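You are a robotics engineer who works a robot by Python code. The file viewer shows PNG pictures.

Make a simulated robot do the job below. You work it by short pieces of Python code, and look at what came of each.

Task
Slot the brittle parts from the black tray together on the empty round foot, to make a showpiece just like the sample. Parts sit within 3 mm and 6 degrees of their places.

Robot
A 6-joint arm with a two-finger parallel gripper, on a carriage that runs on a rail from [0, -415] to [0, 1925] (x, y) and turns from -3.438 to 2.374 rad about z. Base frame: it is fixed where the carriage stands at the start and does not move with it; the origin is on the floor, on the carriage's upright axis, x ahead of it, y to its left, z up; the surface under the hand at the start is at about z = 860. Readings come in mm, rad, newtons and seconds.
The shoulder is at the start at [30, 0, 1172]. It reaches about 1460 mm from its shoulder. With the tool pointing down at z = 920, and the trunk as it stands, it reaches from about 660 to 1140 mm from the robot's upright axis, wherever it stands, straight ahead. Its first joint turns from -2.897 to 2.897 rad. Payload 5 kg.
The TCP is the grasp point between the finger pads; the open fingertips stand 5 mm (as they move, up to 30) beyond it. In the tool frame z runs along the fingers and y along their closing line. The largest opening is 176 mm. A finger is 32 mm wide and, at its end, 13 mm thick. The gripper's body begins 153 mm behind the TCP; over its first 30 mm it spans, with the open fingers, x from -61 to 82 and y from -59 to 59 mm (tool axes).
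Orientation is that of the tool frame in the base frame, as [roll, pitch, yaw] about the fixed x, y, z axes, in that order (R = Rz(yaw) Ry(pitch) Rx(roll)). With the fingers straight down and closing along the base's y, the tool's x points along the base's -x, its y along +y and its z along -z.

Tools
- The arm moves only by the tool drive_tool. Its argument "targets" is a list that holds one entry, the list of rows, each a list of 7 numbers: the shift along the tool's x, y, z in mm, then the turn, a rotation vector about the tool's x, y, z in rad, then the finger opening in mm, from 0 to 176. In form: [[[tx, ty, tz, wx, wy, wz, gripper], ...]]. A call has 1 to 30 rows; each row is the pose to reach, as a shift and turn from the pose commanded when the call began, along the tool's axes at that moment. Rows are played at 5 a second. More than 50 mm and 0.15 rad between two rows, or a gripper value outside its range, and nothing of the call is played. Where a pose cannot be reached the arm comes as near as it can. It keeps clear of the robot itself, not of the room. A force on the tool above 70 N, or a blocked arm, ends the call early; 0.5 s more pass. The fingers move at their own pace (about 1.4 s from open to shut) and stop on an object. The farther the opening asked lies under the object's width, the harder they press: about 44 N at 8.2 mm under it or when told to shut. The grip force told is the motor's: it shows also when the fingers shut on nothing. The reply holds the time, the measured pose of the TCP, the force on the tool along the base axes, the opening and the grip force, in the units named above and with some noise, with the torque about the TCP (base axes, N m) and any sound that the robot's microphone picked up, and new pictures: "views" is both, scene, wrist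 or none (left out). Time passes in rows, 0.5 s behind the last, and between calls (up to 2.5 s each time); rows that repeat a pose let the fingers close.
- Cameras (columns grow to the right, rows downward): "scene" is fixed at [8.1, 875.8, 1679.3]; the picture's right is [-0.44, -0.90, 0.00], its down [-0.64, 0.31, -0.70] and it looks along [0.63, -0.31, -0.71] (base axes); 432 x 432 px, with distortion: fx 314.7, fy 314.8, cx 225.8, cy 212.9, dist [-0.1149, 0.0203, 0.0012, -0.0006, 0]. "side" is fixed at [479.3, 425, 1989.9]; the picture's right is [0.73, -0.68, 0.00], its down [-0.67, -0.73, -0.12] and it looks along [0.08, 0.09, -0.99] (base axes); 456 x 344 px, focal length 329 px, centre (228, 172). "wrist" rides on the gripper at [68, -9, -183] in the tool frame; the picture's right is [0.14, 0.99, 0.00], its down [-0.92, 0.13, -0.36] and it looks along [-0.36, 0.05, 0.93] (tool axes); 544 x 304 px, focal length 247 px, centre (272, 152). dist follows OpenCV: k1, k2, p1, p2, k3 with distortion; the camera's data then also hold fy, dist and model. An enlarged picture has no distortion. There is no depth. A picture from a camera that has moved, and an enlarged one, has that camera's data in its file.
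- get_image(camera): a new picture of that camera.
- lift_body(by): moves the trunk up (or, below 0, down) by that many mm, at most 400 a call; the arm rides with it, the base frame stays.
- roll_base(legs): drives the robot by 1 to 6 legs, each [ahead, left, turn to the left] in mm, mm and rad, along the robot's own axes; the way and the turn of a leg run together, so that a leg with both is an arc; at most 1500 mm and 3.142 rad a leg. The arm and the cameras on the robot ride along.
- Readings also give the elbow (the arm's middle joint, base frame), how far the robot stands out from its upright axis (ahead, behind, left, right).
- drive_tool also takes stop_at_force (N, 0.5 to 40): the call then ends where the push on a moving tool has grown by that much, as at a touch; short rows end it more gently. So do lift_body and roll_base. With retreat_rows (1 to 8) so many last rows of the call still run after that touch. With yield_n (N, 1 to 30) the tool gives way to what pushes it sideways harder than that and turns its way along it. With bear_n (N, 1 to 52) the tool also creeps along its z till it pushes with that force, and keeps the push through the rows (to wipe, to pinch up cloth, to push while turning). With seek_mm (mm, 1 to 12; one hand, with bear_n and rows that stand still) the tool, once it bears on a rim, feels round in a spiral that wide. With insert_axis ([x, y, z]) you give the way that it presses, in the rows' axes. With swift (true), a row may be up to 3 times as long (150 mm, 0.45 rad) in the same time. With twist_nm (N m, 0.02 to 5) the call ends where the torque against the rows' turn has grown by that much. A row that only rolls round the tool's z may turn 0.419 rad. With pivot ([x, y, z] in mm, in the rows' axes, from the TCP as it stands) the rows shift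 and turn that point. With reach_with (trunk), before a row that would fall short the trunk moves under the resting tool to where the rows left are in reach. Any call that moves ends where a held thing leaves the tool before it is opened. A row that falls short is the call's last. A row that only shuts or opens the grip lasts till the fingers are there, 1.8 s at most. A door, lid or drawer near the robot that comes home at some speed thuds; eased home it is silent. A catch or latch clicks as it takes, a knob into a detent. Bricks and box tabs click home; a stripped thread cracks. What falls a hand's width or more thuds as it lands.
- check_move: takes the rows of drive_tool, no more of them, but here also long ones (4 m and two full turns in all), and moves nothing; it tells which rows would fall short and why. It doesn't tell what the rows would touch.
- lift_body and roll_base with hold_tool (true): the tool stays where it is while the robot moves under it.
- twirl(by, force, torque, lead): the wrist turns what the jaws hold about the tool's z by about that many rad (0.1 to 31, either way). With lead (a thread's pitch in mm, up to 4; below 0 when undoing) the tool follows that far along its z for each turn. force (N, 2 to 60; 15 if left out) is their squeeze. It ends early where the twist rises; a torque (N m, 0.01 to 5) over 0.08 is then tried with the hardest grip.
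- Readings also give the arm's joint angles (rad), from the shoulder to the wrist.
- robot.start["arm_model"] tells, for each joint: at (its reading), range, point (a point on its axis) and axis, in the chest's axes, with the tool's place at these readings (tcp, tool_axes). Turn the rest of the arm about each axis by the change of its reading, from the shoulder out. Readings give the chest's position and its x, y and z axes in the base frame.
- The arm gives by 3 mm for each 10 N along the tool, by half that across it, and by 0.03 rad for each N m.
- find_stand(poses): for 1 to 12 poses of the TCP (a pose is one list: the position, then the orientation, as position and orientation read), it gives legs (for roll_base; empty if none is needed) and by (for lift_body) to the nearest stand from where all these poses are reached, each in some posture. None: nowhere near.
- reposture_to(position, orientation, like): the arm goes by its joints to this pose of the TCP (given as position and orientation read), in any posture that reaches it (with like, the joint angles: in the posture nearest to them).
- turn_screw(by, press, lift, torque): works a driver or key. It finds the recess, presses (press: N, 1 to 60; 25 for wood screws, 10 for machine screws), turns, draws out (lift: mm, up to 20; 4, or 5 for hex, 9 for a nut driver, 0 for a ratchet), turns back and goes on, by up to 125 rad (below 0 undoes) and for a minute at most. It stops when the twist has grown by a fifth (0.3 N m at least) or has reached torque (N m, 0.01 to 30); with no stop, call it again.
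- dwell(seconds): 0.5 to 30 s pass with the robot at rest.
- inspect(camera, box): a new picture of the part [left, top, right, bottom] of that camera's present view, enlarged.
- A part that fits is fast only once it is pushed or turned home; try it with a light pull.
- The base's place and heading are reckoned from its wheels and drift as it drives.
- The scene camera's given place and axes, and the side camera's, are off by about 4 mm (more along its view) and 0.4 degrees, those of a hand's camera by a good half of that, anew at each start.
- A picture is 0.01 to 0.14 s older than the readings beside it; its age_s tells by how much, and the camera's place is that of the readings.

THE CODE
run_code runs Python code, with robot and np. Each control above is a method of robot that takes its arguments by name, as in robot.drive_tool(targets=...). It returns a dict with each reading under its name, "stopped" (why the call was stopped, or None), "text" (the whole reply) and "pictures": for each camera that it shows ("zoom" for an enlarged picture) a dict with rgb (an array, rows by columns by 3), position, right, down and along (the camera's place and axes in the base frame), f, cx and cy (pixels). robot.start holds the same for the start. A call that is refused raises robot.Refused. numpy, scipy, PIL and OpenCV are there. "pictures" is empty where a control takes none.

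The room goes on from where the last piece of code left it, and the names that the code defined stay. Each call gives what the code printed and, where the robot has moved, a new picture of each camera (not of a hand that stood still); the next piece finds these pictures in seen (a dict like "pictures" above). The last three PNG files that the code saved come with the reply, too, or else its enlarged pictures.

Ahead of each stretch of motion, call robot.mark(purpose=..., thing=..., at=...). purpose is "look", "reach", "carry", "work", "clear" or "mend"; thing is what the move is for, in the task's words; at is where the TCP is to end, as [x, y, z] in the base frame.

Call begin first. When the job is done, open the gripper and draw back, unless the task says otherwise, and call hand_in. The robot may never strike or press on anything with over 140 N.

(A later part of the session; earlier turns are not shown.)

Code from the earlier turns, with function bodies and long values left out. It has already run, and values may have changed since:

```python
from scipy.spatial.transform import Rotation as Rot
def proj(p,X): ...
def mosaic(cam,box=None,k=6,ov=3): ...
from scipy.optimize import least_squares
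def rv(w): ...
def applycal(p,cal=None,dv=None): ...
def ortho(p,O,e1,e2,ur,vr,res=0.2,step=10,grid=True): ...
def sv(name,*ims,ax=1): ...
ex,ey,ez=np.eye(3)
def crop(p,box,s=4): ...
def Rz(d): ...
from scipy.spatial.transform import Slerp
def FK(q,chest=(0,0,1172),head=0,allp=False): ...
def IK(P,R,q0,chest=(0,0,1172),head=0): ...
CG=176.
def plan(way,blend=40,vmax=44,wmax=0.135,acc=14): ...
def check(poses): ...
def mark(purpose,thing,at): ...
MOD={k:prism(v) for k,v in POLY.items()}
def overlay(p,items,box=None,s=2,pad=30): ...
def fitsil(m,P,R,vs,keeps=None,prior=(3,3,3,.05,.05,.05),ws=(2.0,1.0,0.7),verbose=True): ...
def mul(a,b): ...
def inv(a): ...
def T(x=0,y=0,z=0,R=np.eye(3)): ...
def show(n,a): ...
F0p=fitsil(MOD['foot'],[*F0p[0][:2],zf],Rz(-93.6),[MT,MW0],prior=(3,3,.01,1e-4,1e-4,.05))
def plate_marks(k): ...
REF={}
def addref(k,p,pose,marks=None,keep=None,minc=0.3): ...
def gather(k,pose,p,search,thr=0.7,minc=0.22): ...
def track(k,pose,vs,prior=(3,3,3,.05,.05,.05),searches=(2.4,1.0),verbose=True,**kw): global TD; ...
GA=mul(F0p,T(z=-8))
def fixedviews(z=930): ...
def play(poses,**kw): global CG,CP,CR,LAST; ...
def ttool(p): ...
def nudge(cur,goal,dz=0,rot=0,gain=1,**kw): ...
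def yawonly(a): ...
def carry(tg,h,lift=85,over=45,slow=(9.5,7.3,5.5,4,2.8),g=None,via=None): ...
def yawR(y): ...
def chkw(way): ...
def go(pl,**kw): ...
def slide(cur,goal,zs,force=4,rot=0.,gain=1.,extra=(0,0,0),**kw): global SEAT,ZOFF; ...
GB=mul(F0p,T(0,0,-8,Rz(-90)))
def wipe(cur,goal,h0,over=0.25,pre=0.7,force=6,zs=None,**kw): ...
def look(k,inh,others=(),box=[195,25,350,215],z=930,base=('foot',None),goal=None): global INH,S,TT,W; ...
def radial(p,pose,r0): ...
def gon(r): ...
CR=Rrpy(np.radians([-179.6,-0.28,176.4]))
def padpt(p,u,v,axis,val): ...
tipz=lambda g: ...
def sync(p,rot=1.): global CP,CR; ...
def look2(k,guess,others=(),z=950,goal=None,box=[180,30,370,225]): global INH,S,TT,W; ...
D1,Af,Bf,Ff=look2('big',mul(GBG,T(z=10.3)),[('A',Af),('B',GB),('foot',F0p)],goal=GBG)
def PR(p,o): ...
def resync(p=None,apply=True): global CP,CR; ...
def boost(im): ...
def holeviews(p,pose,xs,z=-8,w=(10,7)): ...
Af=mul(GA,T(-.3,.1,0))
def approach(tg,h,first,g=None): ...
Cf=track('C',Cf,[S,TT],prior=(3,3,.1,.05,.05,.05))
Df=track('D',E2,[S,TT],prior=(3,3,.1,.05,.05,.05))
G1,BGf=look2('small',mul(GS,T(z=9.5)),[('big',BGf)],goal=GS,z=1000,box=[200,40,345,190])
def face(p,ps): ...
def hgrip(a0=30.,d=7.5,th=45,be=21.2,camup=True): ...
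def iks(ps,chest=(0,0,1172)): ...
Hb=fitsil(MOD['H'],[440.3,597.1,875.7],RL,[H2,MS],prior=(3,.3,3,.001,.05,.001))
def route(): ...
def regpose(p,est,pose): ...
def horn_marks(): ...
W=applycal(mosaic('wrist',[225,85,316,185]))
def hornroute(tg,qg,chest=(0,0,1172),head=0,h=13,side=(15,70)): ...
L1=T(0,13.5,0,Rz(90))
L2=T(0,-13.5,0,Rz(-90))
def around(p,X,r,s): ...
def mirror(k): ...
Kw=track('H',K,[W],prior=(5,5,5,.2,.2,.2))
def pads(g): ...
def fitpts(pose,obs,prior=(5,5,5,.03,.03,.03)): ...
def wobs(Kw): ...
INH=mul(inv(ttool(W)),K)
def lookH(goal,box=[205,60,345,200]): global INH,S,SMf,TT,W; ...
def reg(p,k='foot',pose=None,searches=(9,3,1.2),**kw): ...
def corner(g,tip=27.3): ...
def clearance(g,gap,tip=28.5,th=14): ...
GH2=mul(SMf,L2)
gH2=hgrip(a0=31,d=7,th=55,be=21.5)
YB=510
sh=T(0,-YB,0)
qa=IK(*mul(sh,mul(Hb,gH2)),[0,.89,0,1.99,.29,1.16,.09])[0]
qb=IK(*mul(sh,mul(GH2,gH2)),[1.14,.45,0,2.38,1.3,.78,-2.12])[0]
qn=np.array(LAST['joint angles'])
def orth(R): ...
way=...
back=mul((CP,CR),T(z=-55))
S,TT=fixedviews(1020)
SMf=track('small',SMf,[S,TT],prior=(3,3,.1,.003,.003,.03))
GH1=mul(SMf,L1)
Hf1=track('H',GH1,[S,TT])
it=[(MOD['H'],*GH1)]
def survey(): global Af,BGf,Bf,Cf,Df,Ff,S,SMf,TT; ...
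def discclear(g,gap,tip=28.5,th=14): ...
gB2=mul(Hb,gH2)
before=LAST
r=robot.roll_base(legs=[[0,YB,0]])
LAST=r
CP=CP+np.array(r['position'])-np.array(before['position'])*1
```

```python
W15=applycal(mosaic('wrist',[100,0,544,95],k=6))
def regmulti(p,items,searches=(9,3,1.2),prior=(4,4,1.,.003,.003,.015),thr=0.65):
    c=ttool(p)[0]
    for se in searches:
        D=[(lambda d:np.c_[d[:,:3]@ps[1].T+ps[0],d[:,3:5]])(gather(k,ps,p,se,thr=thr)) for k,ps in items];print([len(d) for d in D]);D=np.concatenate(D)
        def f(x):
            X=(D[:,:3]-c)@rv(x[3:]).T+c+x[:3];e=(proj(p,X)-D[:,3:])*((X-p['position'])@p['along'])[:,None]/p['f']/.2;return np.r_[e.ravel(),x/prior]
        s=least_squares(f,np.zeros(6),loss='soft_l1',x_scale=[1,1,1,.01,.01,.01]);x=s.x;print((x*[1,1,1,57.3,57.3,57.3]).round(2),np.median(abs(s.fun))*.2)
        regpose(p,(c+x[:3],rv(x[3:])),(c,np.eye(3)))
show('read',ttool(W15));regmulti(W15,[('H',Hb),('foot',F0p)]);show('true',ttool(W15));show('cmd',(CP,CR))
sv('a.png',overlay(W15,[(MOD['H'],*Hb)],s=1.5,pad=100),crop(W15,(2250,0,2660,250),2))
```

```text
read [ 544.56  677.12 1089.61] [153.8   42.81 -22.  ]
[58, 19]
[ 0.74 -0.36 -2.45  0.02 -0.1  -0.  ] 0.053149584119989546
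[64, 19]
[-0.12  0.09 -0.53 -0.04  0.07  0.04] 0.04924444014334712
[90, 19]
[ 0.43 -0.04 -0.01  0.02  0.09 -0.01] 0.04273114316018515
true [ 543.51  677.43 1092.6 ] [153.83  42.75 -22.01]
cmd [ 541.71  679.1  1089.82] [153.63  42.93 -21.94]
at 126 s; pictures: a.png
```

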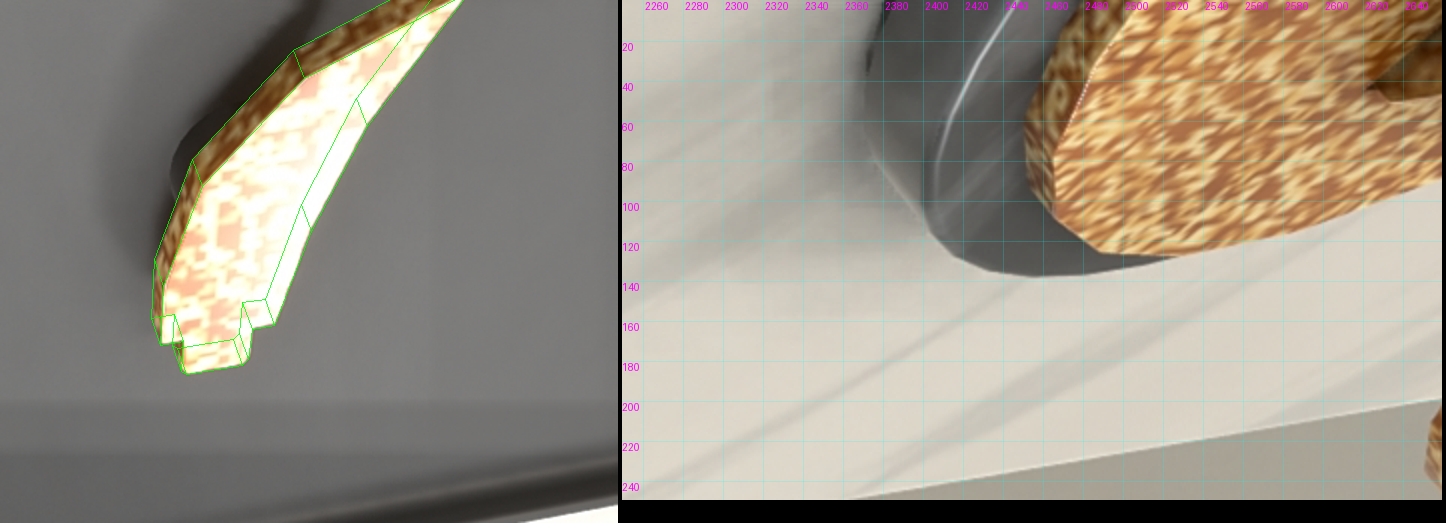

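```python
CP=np.array([543.5,677.4,1091.6]);CR=Rz(-0.33)@CR;CH=np.array([0.5,506,1172.]);HD=np.radians(-.33)
Hb=(np.array([*Hb[0][:2],875.65]),Hb[1]);gB2=mul(Hb,gH2)
pre=mul(gB2,T(z=-22));far=mul(gB2,T(z=-60))
q0,_=IK(CP,CR,LAST['joint angles'],CH,HD);q1,_=IK(*far,qa,CH,HD);print(q0.round(2),q1.round(2))
way=[(CP+(far[0]-CP)*t,orth(FK(q0+(q1-q0)*t,CH,HD)[1]),30+6*t) for t in np.linspace(0,1,6)[1:-1]]+[(*far,36),(*pre,36)]
pl=plan(way,blend=[30]*4+[18],acc=11,wmax=.145);print(len(pl))
r=go(pl)
def pickviews():
    global W,S,TT
    W=applycal(mosaic('wrist',[215,85,335,185]));S=applycal(mosaic('scene',[206,230,278,302]));TT=applycal(mosaic('side',[158,150,234,207]))
pickviews();W16=W
Hw=fitsil(MOD['H'],*track('H',Hb,[W],prior=(2,2,2,.003,.003,.003),searches=(8,2)),[W],prior=(2,2,2,.003,.003,.003),ws=(1.5,.7));regpose(W,Hw,Hb);show('true(wrist only)',ttool(W));show('cmd',(CP,CR))
def pads(g,z=27.3):
    out=[]
    for s in(1,-1):
        c=[np.array([x,s*g/2,zz]) for x,zz in((16,z),(-16,z),(-16,z-39),(16,z-39))];out+=[(c[i],c[(i+1)%4]) for i in range(4)]
    return out
it=[(pads(r['finger_gap']),*ttool(W)),(MOD['H'],*Hb)]
sv('a.png',overlay(W,it,s=1.3,pad=40),overlay(S,it,s=4));sv('b.png',overlay(TT,it,s=5))
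```

```text
[-0.3   0.7   0.    1.74  0.04  1.56 -2.66] [0.03 0.9  0.   1.86 0.26 1.33 0.12]
26
26 rows; cmd [499.33 580.03 909.35] clock: 131.3 | position: [498.0, 582.4, 908.4] | orientation: [3.137, -0.96, 2.802] | force: [0.0, -0.3, 0.0] | ft_torque: [0.0, -0.07, 0.0] | finger_gap: 35.5 | grasp_force: 0.1 | joint angles: [0.019, 0.913, 0.0, 1.922, 0.274, 1.257, 0.098]
track H d [-2.    0.21  1.22  0.41 -0.26 -0.06] [(101, 0.028)] sd [0.11 0.28 0.23 0.12 0.04 0.13]
fit [441.18 599.15 875.1 ] [-89.43  -0.08 -87.92] dil [-0.07] [(157, 0.066)] sd [0.18 0.5  0.38 0.14 0.04 0.14]
true(wrist only) [499.08 580.31 908.78] [-179.95  -55.78  159.97]
cmd [499.33 580.03 909.35] [-179.98  -55.05  160.18]
at 131 s; pictures: scene, wrist, side, a.png, b.png
```

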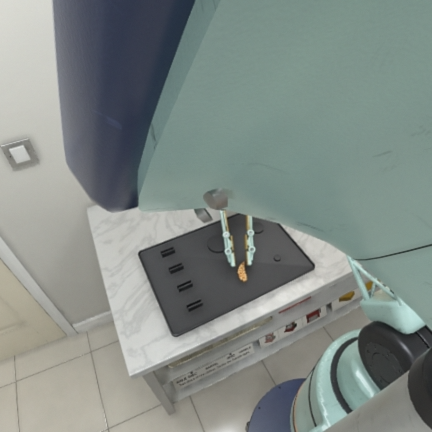

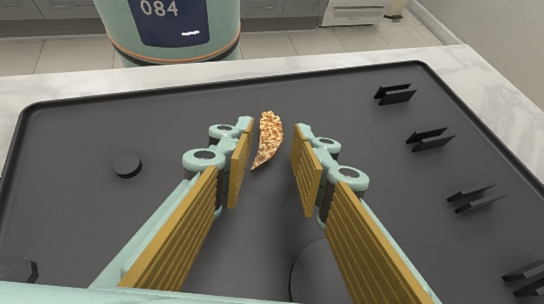

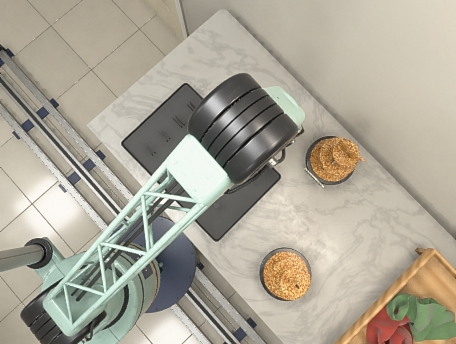

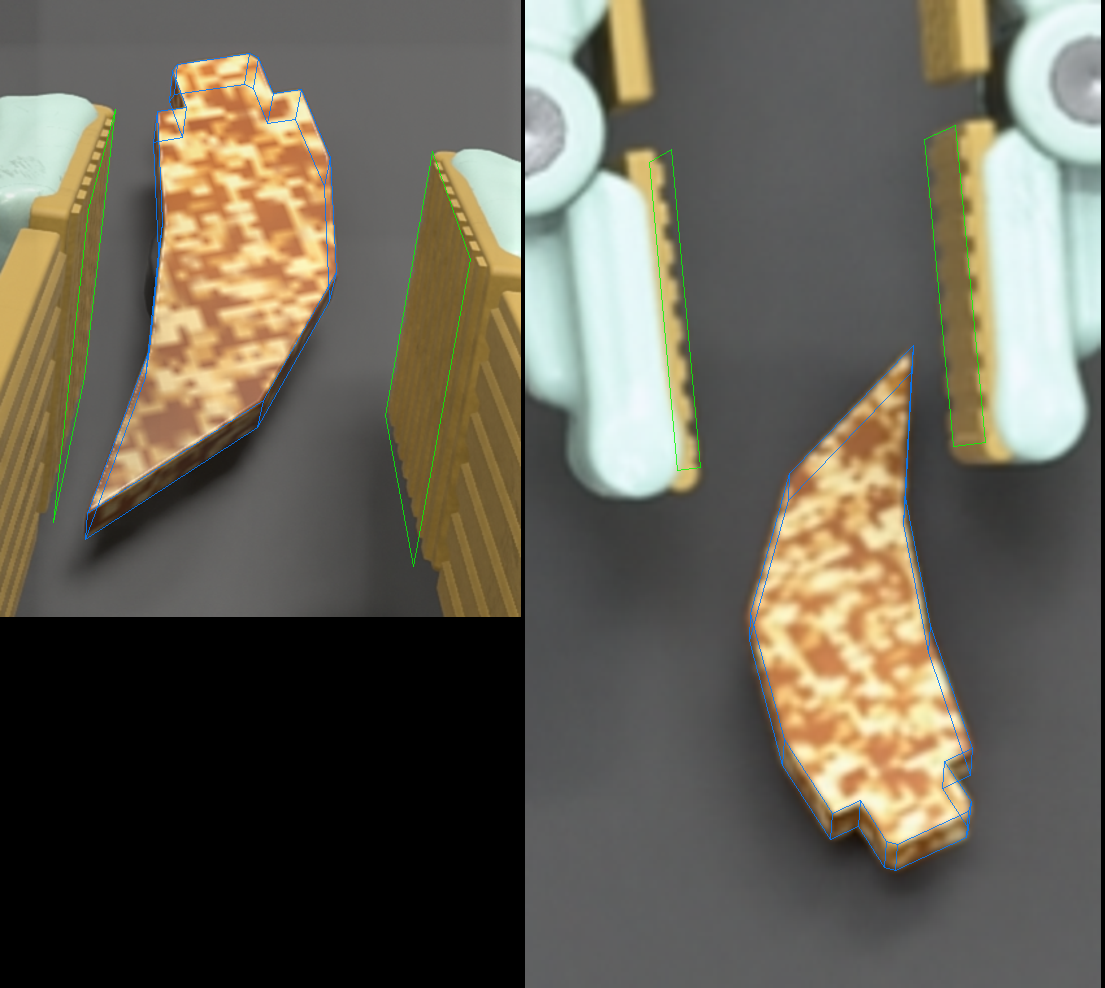

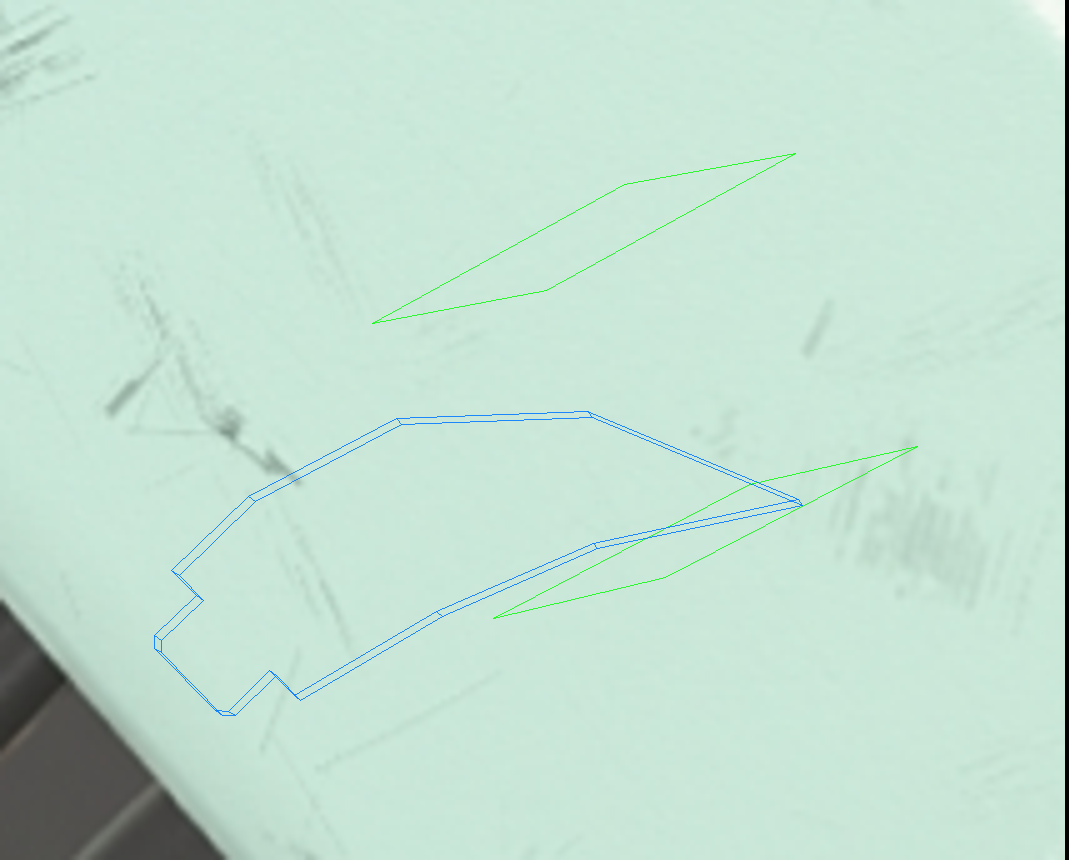

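```python
gR=mul(gH2,T(1.0,0,-2.6));gB2=mul(Hb,gR);cur=ttool(W)
tgt=gB2[0]+(CP-cur[0])*0.5
r=go(plan([(tgt,CR,29)],vmax=8,acc=4))
pickviews()
Hw=fitsil(MOD['H'],*track('H',mul(ttool(W),inv(gR)),[W],prior=(2,2,2,.003,.003,.003),searches=(4,1.2)),[W],prior=(2,2,2,.003,.003,.003),ws=(1.,.7));regpose(W,Hw,Hb)
g_now=mul(inv(Hb),ttool(W));print('tool vs plan (horn frame)',(g_now[0]-gR[0]).round(2),'corner',corner(mul(g_now,T(-1,0,2.6))),'off centre',mul(inv(gR),g_now)[0].round(2))
it=[(pads(r['finger_gap']),*mul(ttool(W),T(-1,0,2.6))),(MOD['H'],*Hb)]
sv('a.png',overlay(W,it,s=1.3,pad=40),overlay(S,it,s=5))
```

```text
5 rows; cmd [483.95 585.47 899.34] clock: 132.5 | position: [483.1, 588.2, 898.6] | orientation: [3.138, -0.964, 2.802] | force: [-0.3, 0.2, 0.0] | ft_torque: [0.01, 0.02, 0.01] | finger_gap: 30.5 | grasp_force: 0.0 | joint angles: [0.01, 0.92, 0.0, 1.957, 0.284, 1.216, 0.087]
track H d [ 1.07  0.37  0.41  0.35 -0.07 -0.09] [(107, 0.027)] sd [0.09 0.24 0.19 0.12 0.04 0.13]
fit [440.8  599.26 874.15] [-89.63  -0.02 -87.89] dil [-0.07] [(184, 0.065)] sd [0.15 0.46 0.33 0.14 0.04 0.14]
tool vs plan (horn frame) [-0.71 -0.42  0.14] corner (np.float64(29.7), np.float64(7.1)) off centre [ 0.42  0.71 -0.13]
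at 133 s; pictures: scene, wrist, side, a.png
```

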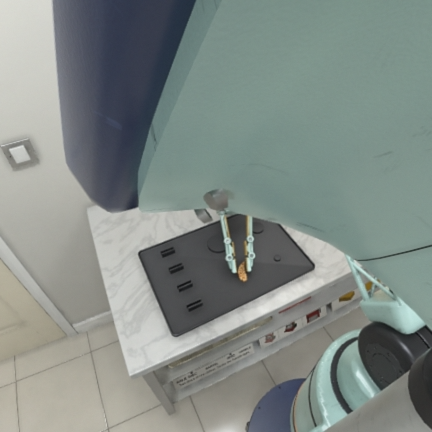

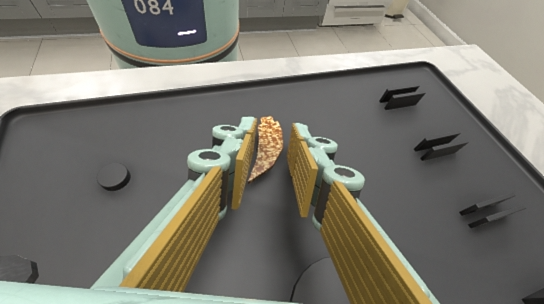

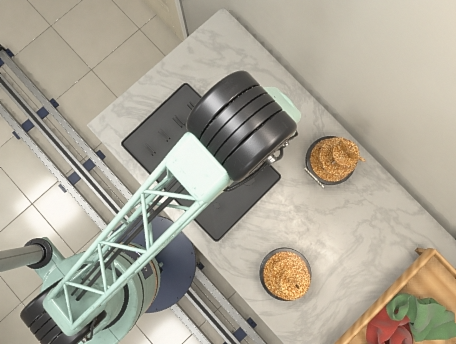

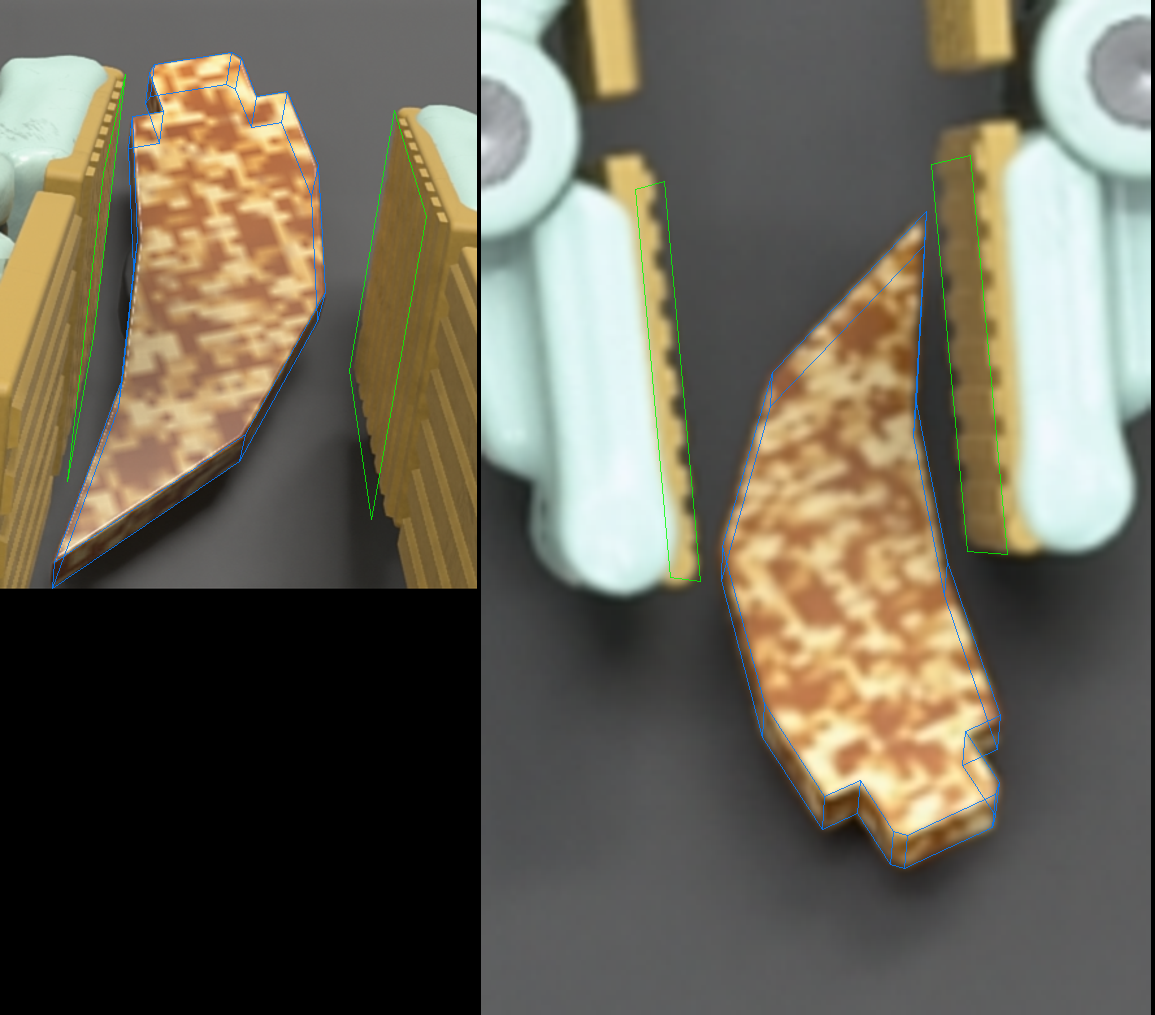

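```python
REFH1=REF['H'];REF['H']=[];addref('H',W,Hb,[m for m in horn_marks()])
r=play([(CP,CR,17.5)])
pickviews();W17=W
h_=track('H',mul(ttool(W),inv(g_now)),[W],searches=(3,1));INH=mul(inv(ttool(W)),h_);show('in hand vs before',mul(g_now,INH))
hf=track('H',Hb,[S],prior=(3,.3,3,.03,.05,.03));show('horn moved',mul(inv(Hb),hf))
real=mul(inv(INH),T(-1,0,2.1));print(corner(real),[clearance(real,g,tip=28) for g in(22.5,26,28)],[discclear(real,g,tip=28) for g in(22.5,26,28)])
it=[(MOD['H'],*h_)]
sv('a.png',overlay(W,it,s=1.5,pad=100),overlay(S,[(MOD['H'],*hf)],s=5,pad=40))
```

```text
1 rows; cmd [483.95 585.47 899.34] clock: 133.3 | position: [483.2, 588.1, 898.7] | orientation: [3.138, -0.964, 2.802] | force: [0.3, -0.3, 0.8] | mean force: [-0.1, 0.26, -0.1] | ft_torque: [0.01, 0.02, 0.02] | finger_gap: 21.9 | grasp_force: 20.9 | joint angles: [0.01, 0.92, 0.0, 1.957, 0.284, 1.216, 0.087]
track H d [-0.34  0.15 -0.04 -0.56 -0.3  -0.26] [(105, 0.024)] sd [0.13 0.32 0.26 0.17 0.04 0.21]
in hand vs before [-0.34  0.15 -0.04] [-0.56 -0.3  -0.26]
track H d [-0.29  0.06  0.14 -1.26 -0.64 -0.5 ] [(105, 0.043)] sd [0.11 0.3  0.16 0.18 0.06 0.35]
horn moved [-0.29  0.06  0.14] [-1.26 -0.64 -0.5 ]
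(np.float64(30.4), np.float64(6.4)) [3.6, 2.9, 2.5] [3.1, 3.8, 4.1]
at 133 s; pictures: scene, wrist, side, a.png
```

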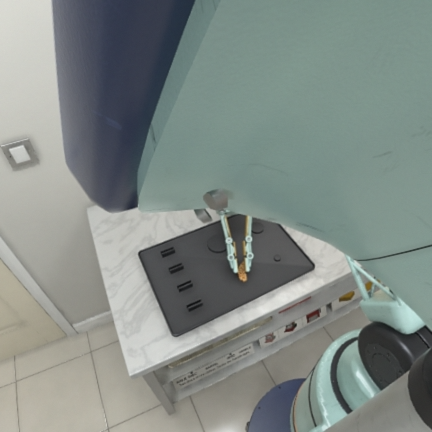

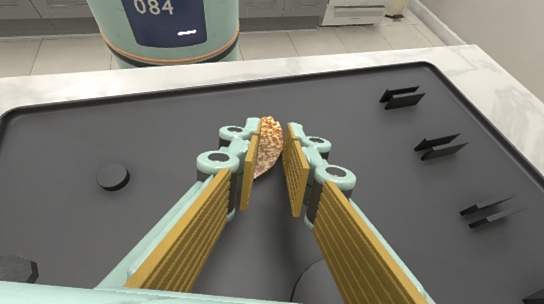

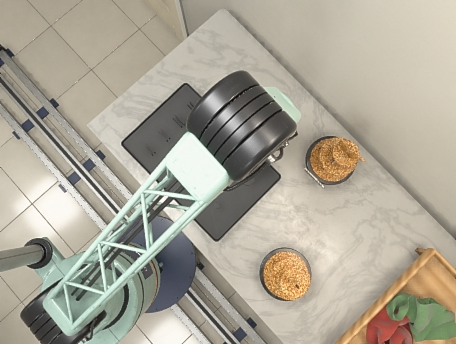

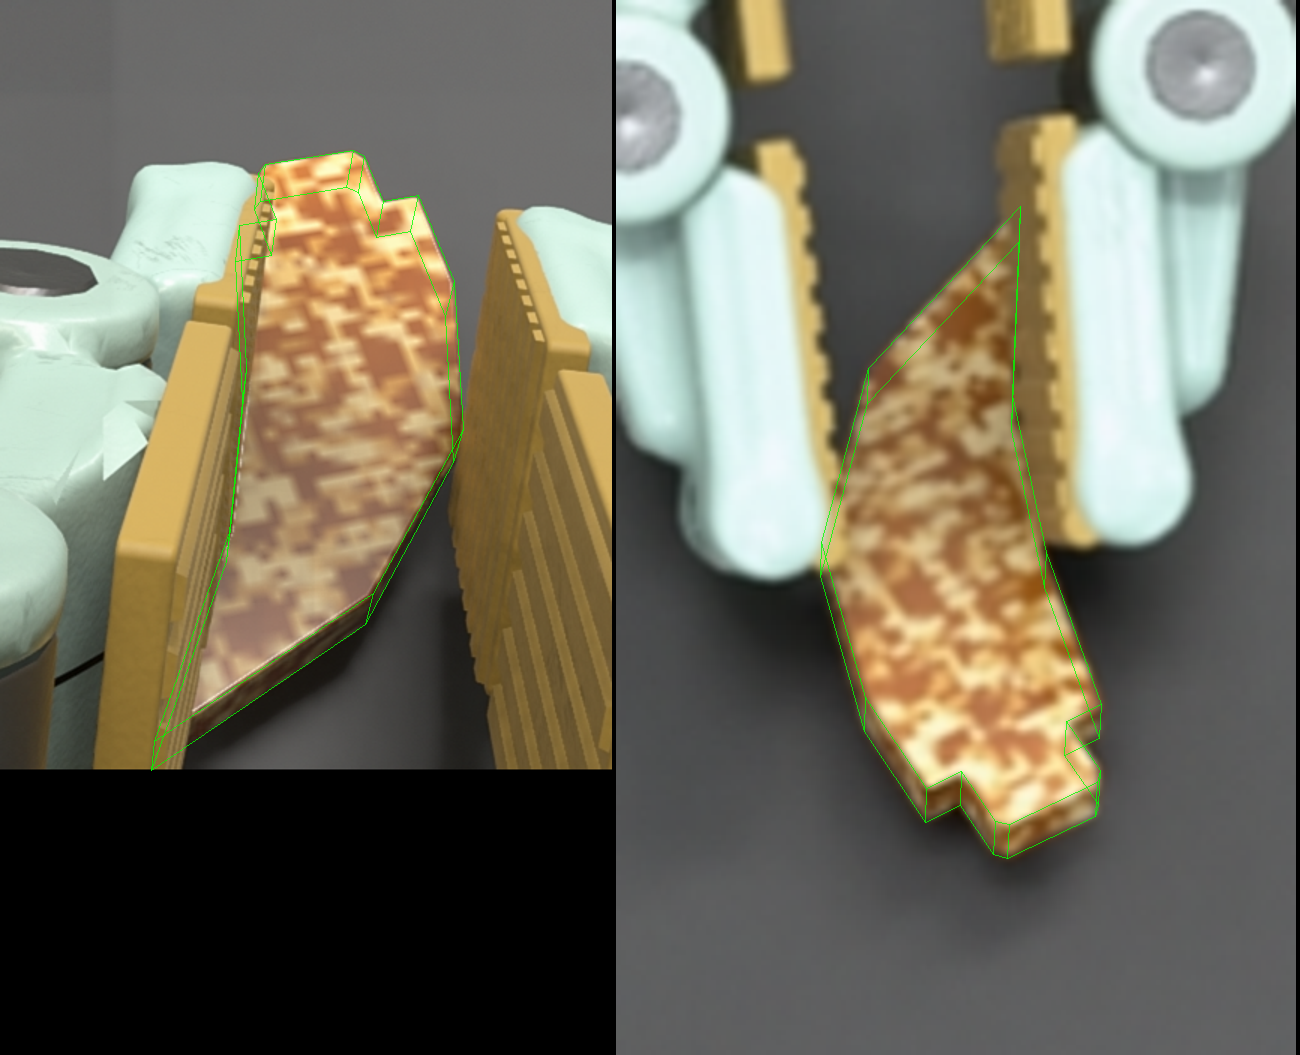

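```python
SMf=(np.array([*SMf[0][:2],F0p[0][2]+131.95]),yawonly(SMf)[1]);GH2=mul(SMf,L2)
INH=mul(INH,T(R=np.eye(3)));tg=mul(GH2,inv(INH));show('seat',tg)
out_=GH2[1][:,0]*3
p0=CP+ez*22;p3=tg[0]+ez*42+out_*2
q0,_=IK(p0,CR,LAST['joint angles'],CH,HD);q1,e=IK(p3,tg[1],qb,CH,HD);print(q0.round(2),q1.round(2))
c=[p0,CP+[-40,-40,210],tg[0]+[-110,30,130],p3];way=[(p0,CR,CG)]
for t in np.linspace(0,1,9)[1:]:
    P=(1-t)**3*c[0]+3*t*(1-t)**2*c[1]+3*t*t*(1-t)*c[2]+t**3*c[3];way.append((P,Slerp([0,1],Rot.from_matrix([CR,tg[1]]))(min(1,t*1.15)).as_matrix(),CG))
pl=plan(way+[(tg[0]+ez*17+out_,tg[1],CG)],blend=[8]+[30]*7+[10],acc=8,vmax=36,wmax=0.11)
body=np.array([[x,y,z] for x in(-20,20) for y in(-45,45) for z in(30,-20,-80,-150)]+[[x,y,z] for x in(-115,115) for y in(-60,60) for z in(-160,-280)]+[mul(INH,T(*v))[0] for v in((0,0,-8),(34,0,56),(-10,0,0))])
q=q0
for p,R,g in pl:
    X=body@R.T+p-SMf[0];q,e=IK(p,R,q,CH,HD);print(p.round(0),'room',np.hypot(np.maximum(np.hypot(X[:,0],X[:,1])-50,0),np.maximum(X[:,2]-57,0)).min().round(0),q.round(2))
print(len(pl),check(pl))
```

```text
seat [ 454.44  121.05 1063.43] [153.69  32.14 162.12]
[0.01 0.88 0.   1.96 0.28 1.24 0.1 ] [ 1.12  0.38  0.    2.3   1.09  0.82 -1.87]
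[484. 585. 905.] room 309.0 [0.01 0.91 0.   1.96 0.28 1.22 0.09]
[484. 585. 918.] room 308.0 [0.01 0.89 0.   1.96 0.28 1.24 0.1 ]
[480. 578. 937.] room 300.0 [0.02 0.83 0.   2.   0.28 1.2  0.08]
[473. 567. 962.] room 285.0 [0.04 0.75 0.   2.06 0.28 1.14 0.06]
[465. 549. 990.] room 264.0 [0.07 0.65 0.   2.13 0.27 1.08 0.02]
[ 457.  527. 1015.] room 237.0 [ 0.12  0.56  0.    2.18  0.26  1.02 -0.02]
[ 448.  502. 1038.] room 209.0 [ 0.17  0.48  0.    2.23  0.25  0.97 -0.08]
[ 440.  475. 1057.] room 186.0 [ 0.23  0.4   0.    2.27  0.25  0.93 -0.15]
[ 433.  446. 1075.] room 169.0 [ 0.3   0.33  0.    2.31  0.25  0.89 -0.23]
[ 426.  415. 1090.] room 159.0 [ 0.38  0.28  0.    2.33  0.26  0.85 -0.32]
[ 420.  384. 1103.] room 146.0 [ 0.47  0.23  0.    2.35  0.29  0.82 -0.44]
[ 414.  351. 1115.] room 122.0 [ 0.56  0.19  0.    2.37  0.33  0.79 -0.58]
[ 410.  318. 1124.] room 97.0 [ 0.67  0.17  0.    2.37  0.4   0.77 -0.74]
[ 407.  285. 1132.] room 68.0 [ 0.77  0.16  0.    2.38  0.48  0.76 -0.93]
[ 405.  251. 1136.] room 43.0 [ 0.87  0.16  0.    2.37  0.59  0.76 -1.13]
[ 406.  218. 1139.] room 27.0 [ 0.97  0.18  0.    2.37  0.71  0.76 -1.34]
[ 410.  187. 1138.] room 26.0 [ 1.05  0.22  0.    2.37  0.84  0.79 -1.55]
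[ 418.  161. 1133.] room 3.0 [ 1.12  0.27  0.    2.36  0.98  0.82 -1.74]
[ 431.  137. 1123.] room 0.0 [ 1.15  0.32  0.    2.34  1.06  0.84 -1.86]
[ 448.  121. 1110.] room 0.0 [ 1.13  0.36  0.    2.31  1.09  0.83 -1.87]
[ 454.  116. 1096.] room 0.0 [ 1.12  0.39  0.    2.31  1.11  0.81 -1.9 ]
[ 454.  118. 1084.] room 0.0 [ 1.12  0.41  0.    2.32  1.14  0.8  -1.93]
[ 454.  118. 1080.] room 0.0 [ 1.12  0.42  0.    2.32  1.15  0.8  -1.94]
23 every row is in reach
at 133 s; pictures: scene, wrist, side
```

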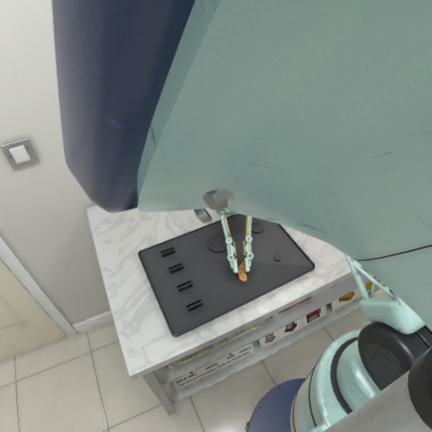

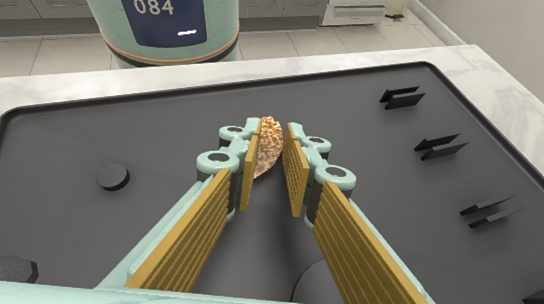

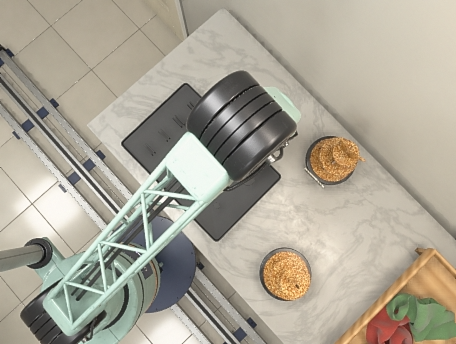

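```python
mark('carry','second horn into the top disc',tg[0])
r=go(pl)
def lookH2():
    global W,TT,SMf,GH2,Kw
    W=applycal(mosaic('wrist',[205,50,345,195]));TT=applycal(mosaic('side',[250,252,326,309]))
    SMf=track('small',SMf,[TT],prior=(3,3,.01,.0005,.0005,.03),searches=(3,1));show('small',mul(inv(F0p),SMf));reg(W,'small',SMf);GH2=G=mul(SMf,L2)
    Kw=track('H',mul(ttool(W),INH),[W]);show('wrist: vs goal',mul(inv(G),Kw));show('cmd',(CP,CR));show('true',ttool(W))
    sv('a.png',ortho(TT,G[0],G[1][:,0],G[1][:,1],(-25,60),(-14,14),.06,2,False),boost(ortho(W,G[0]-G[1][:,1]*3,G[1][:,0],G[1][:,2],(-45,40),(-8,45),.06,2,False)),ax=0)
lookH2();it=[(MOD['H'],*Kw),(MOD['small'],*SMf),(MOD['H'],*mul(SMf,L1))]
sv('b.png',overlay(W,it,s=1.3,pad=60),overlay(TT,it,s=3.5))
```

```text
23 rows; cmd [ 454.25  118.05 1080.43] clock: 138.3 | position: [455.3, 120.0, 1077.8] | orientation: [2.679, 0.562, 2.832] | force: [-0.2, -0.4, 0.4] | ft_torque: [0.05, 0.04, 0.03] | finger_gap: 21.9 | grasp_force: 20.9 | joint angles: [1.122, 0.422, 0.0, 2.318, 1.147, 0.799, -1.95]
track small d [ 0.07  0.09  0.   -0.   -0.    0.01] [(37, 0.044)] sd [0.03 0.03 0.01 0.03 0.03 0.06]
small [ -2.21   1.53 131.95] [-0.    0.   89.99]
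track small d [-0.82  0.41  0.51 -0.09  0.08 -0.08] [(30, 0.023)] sd [0.15 0.08 0.13 0.07 0.09 0.06]
track H d [-0.55  1.38 -1.18 -0.65 -0.08  0.37] [(84, 0.039)] sd [0.16 0.41 0.33 0.22 0.05 0.25]
wrist: vs goal [ 0.23  2.41 13.7 ] [-0.47  0.14  0.66]
cmd [ 454.25  118.05 1080.43] [153.69  32.14 162.12]
true [ 455.41  119.99 1078.17] [153.39  32.25 162.25]
at 138 s; pictures: scene, wrist, side, a.png, b.png
```

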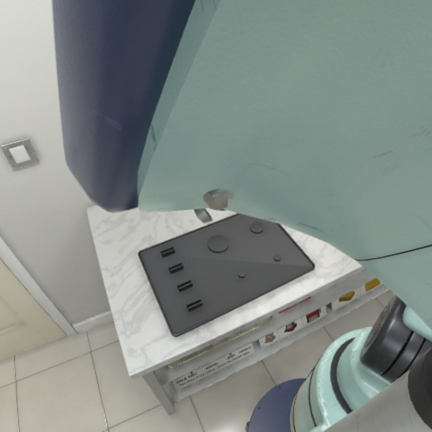

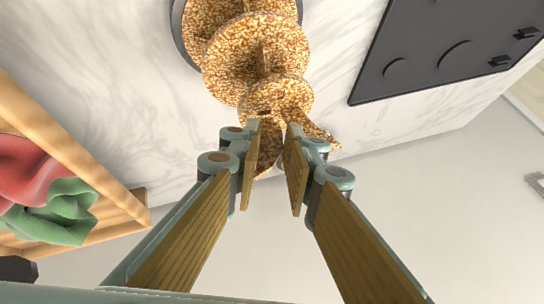

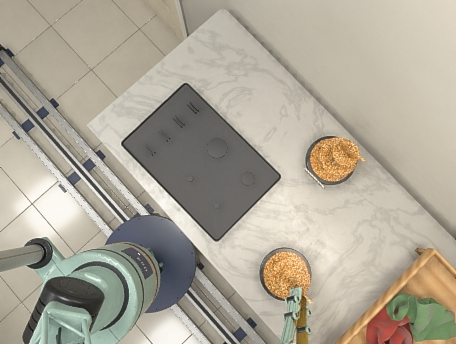

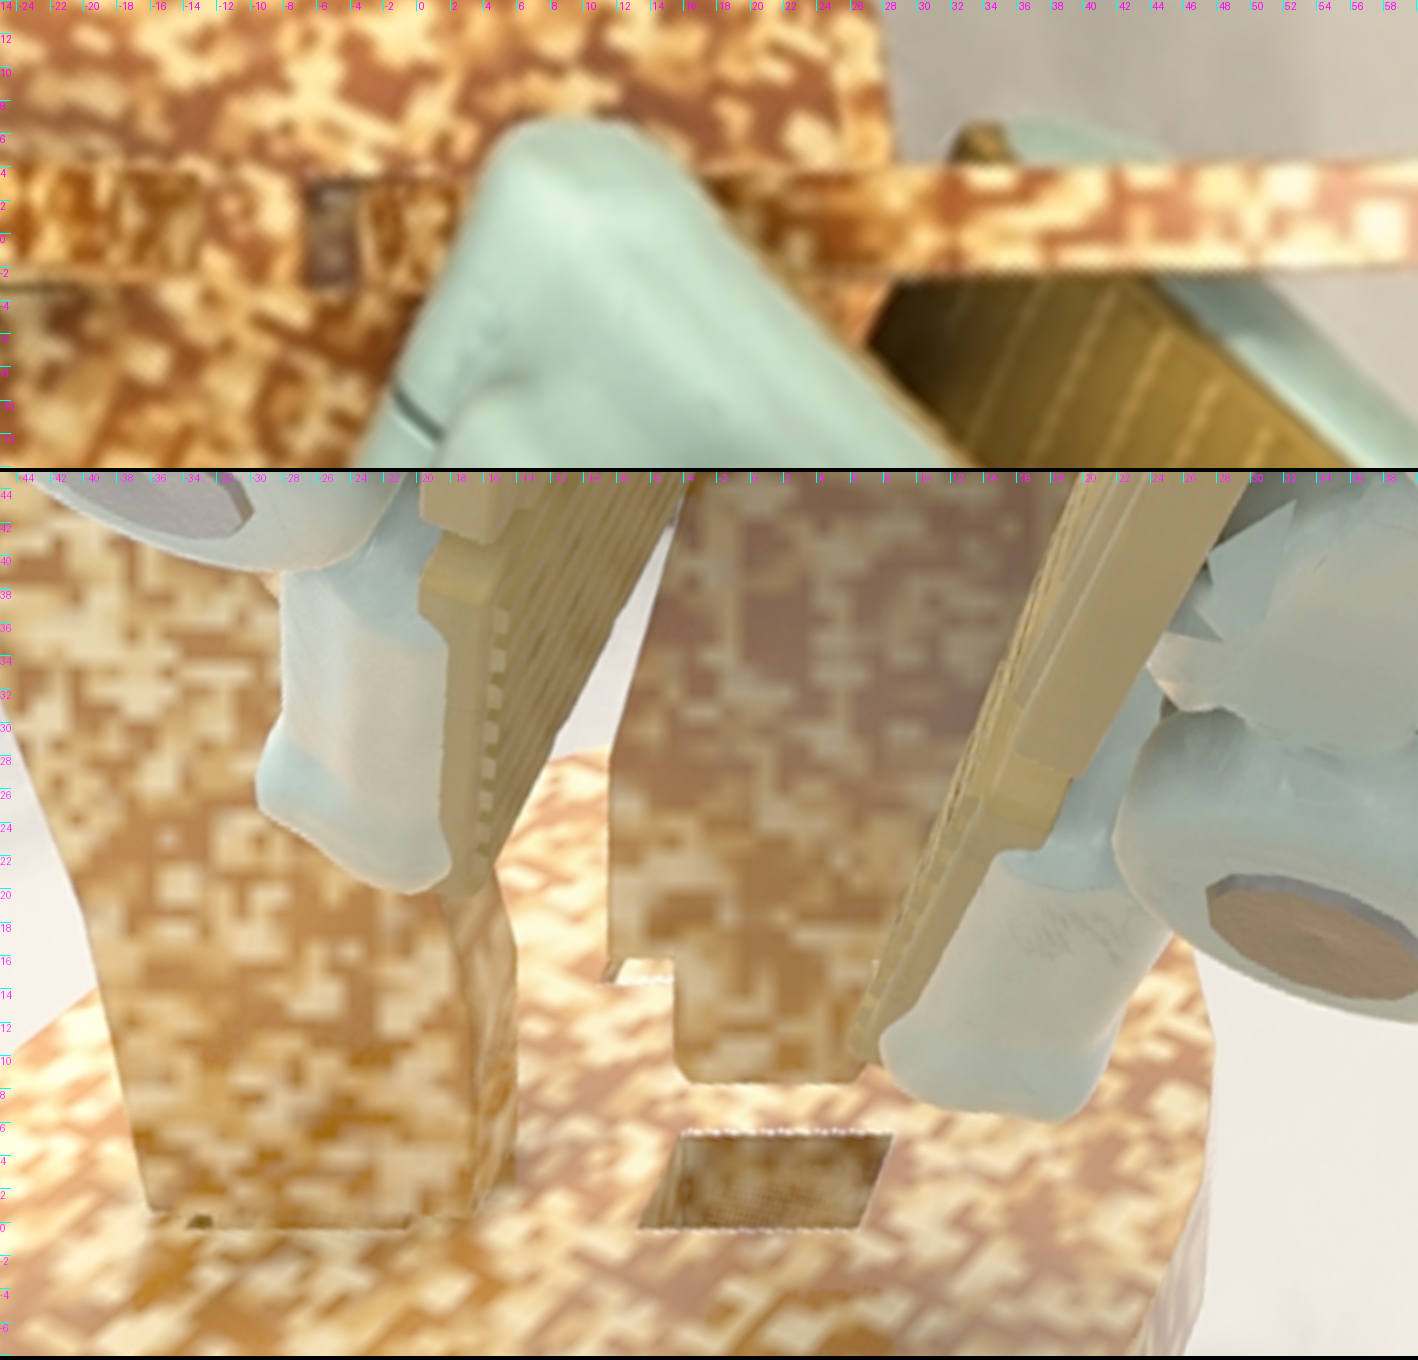

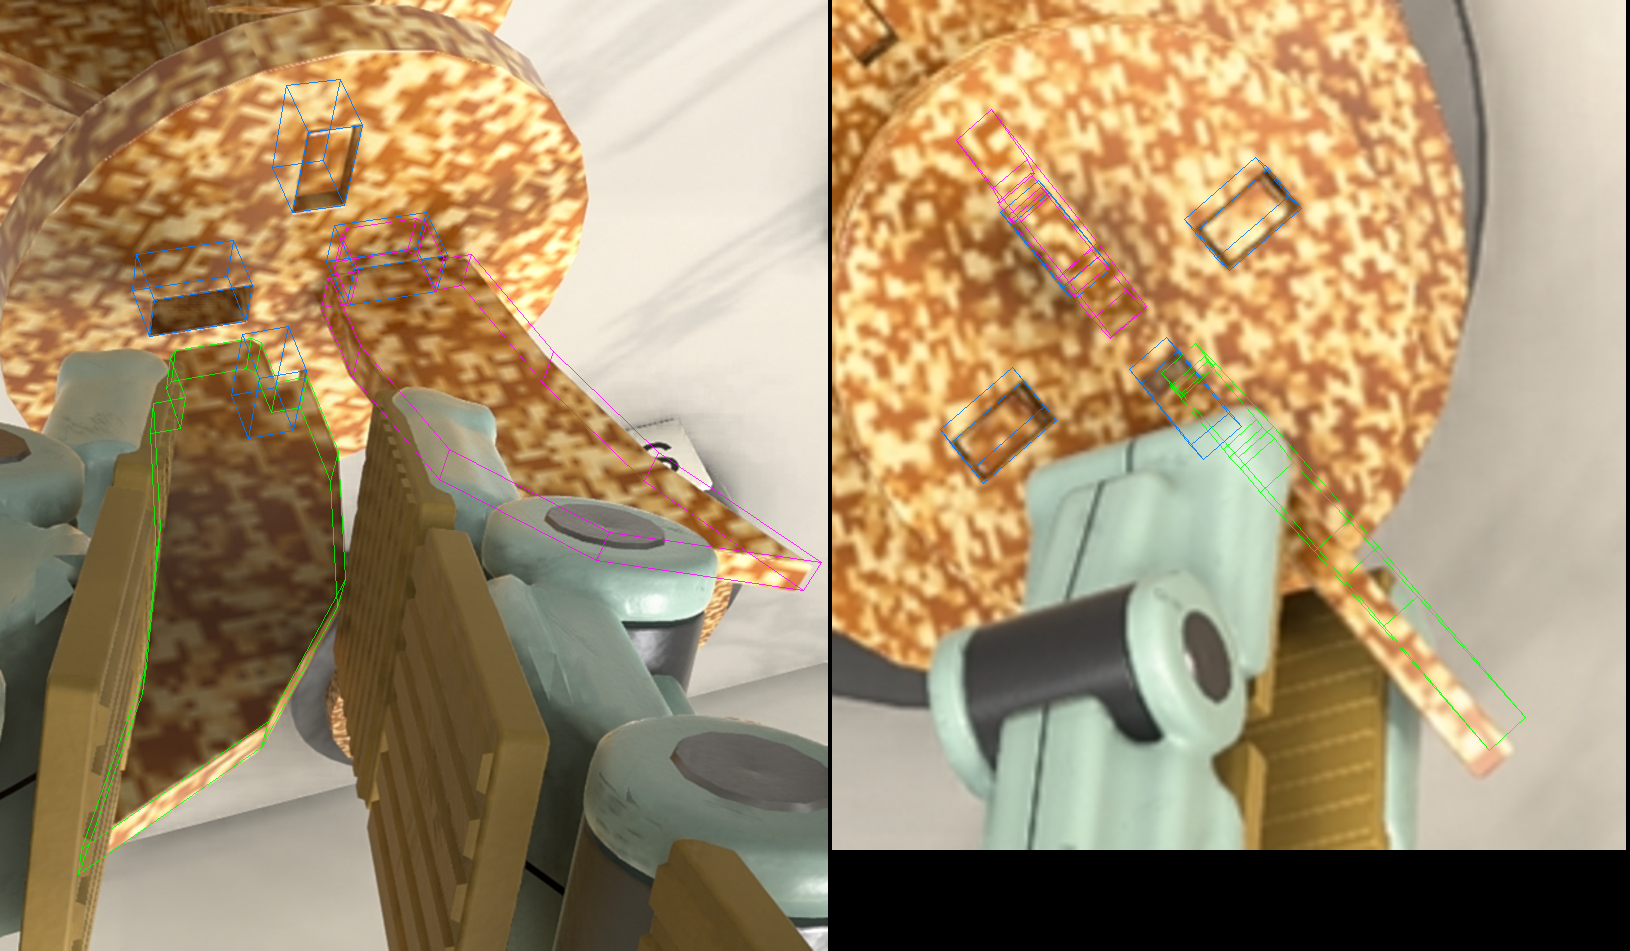

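```python
cur=mul(GH2,T(1.45,-0.2,15.95))
REF['Htop']=[];addref('Htop',TT,cur,[m for m in plate_marks('H') if m[1][2]>0.5 and m[0][2]>42])
r=slide(cur,GH2,[14.6,12.8,11,9.6,8.7],gain=0.85,force=2.5)
lookH2();sv('b.png',around(W,GH2[0]+ez*12,260,1.5))
```

```text
5 rows; cmd [ 454.49  119.27 1073.18] clock: 139.7 | position: [454.1, 119.9, 1072.1] | orientation: [2.679, 0.56, 2.834] | force: [-0.8, -0.2, -0.4] | ft_torque: [-0.01, 0.03, 0.01] | finger_gap: 21.9 | grasp_force: 20.6 | joint angles: [1.121, 0.435, 0.0, 2.323, 1.159, 0.792, -1.969]
track small d [ 0. -0.  0. -0. -0. -0.] [(35, 0.035)] sd [0.03 0.03 0.01 0.03 0.03 0.06]
small [ -2.2    1.53 131.95] [-0.    0.   89.99]
track small d [-0.2   0.28 -0.94 -0.1   0.05 -0.04] [(28, 0.025)] sd [0.17 0.09 0.14 0.08 0.1  0.07]
track H d [-0.52  1.29 -1.1  -0.58 -0.03  0.38] [(83, 0.043)] sd [0.18 0.45 0.36 0.23 0.05 0.27]
wrist: vs goal [-0.24  1.79  6.77] [-0.53  0.15  0.67]
cmd [ 454.49  119.27 1073.18] [153.69  32.14 162.12]
true [ 455.02  120.54 1071.24] [153.47  32.14 162.29]
at 140 s; pictures: scene, wrist, side, a.png, b.png
```

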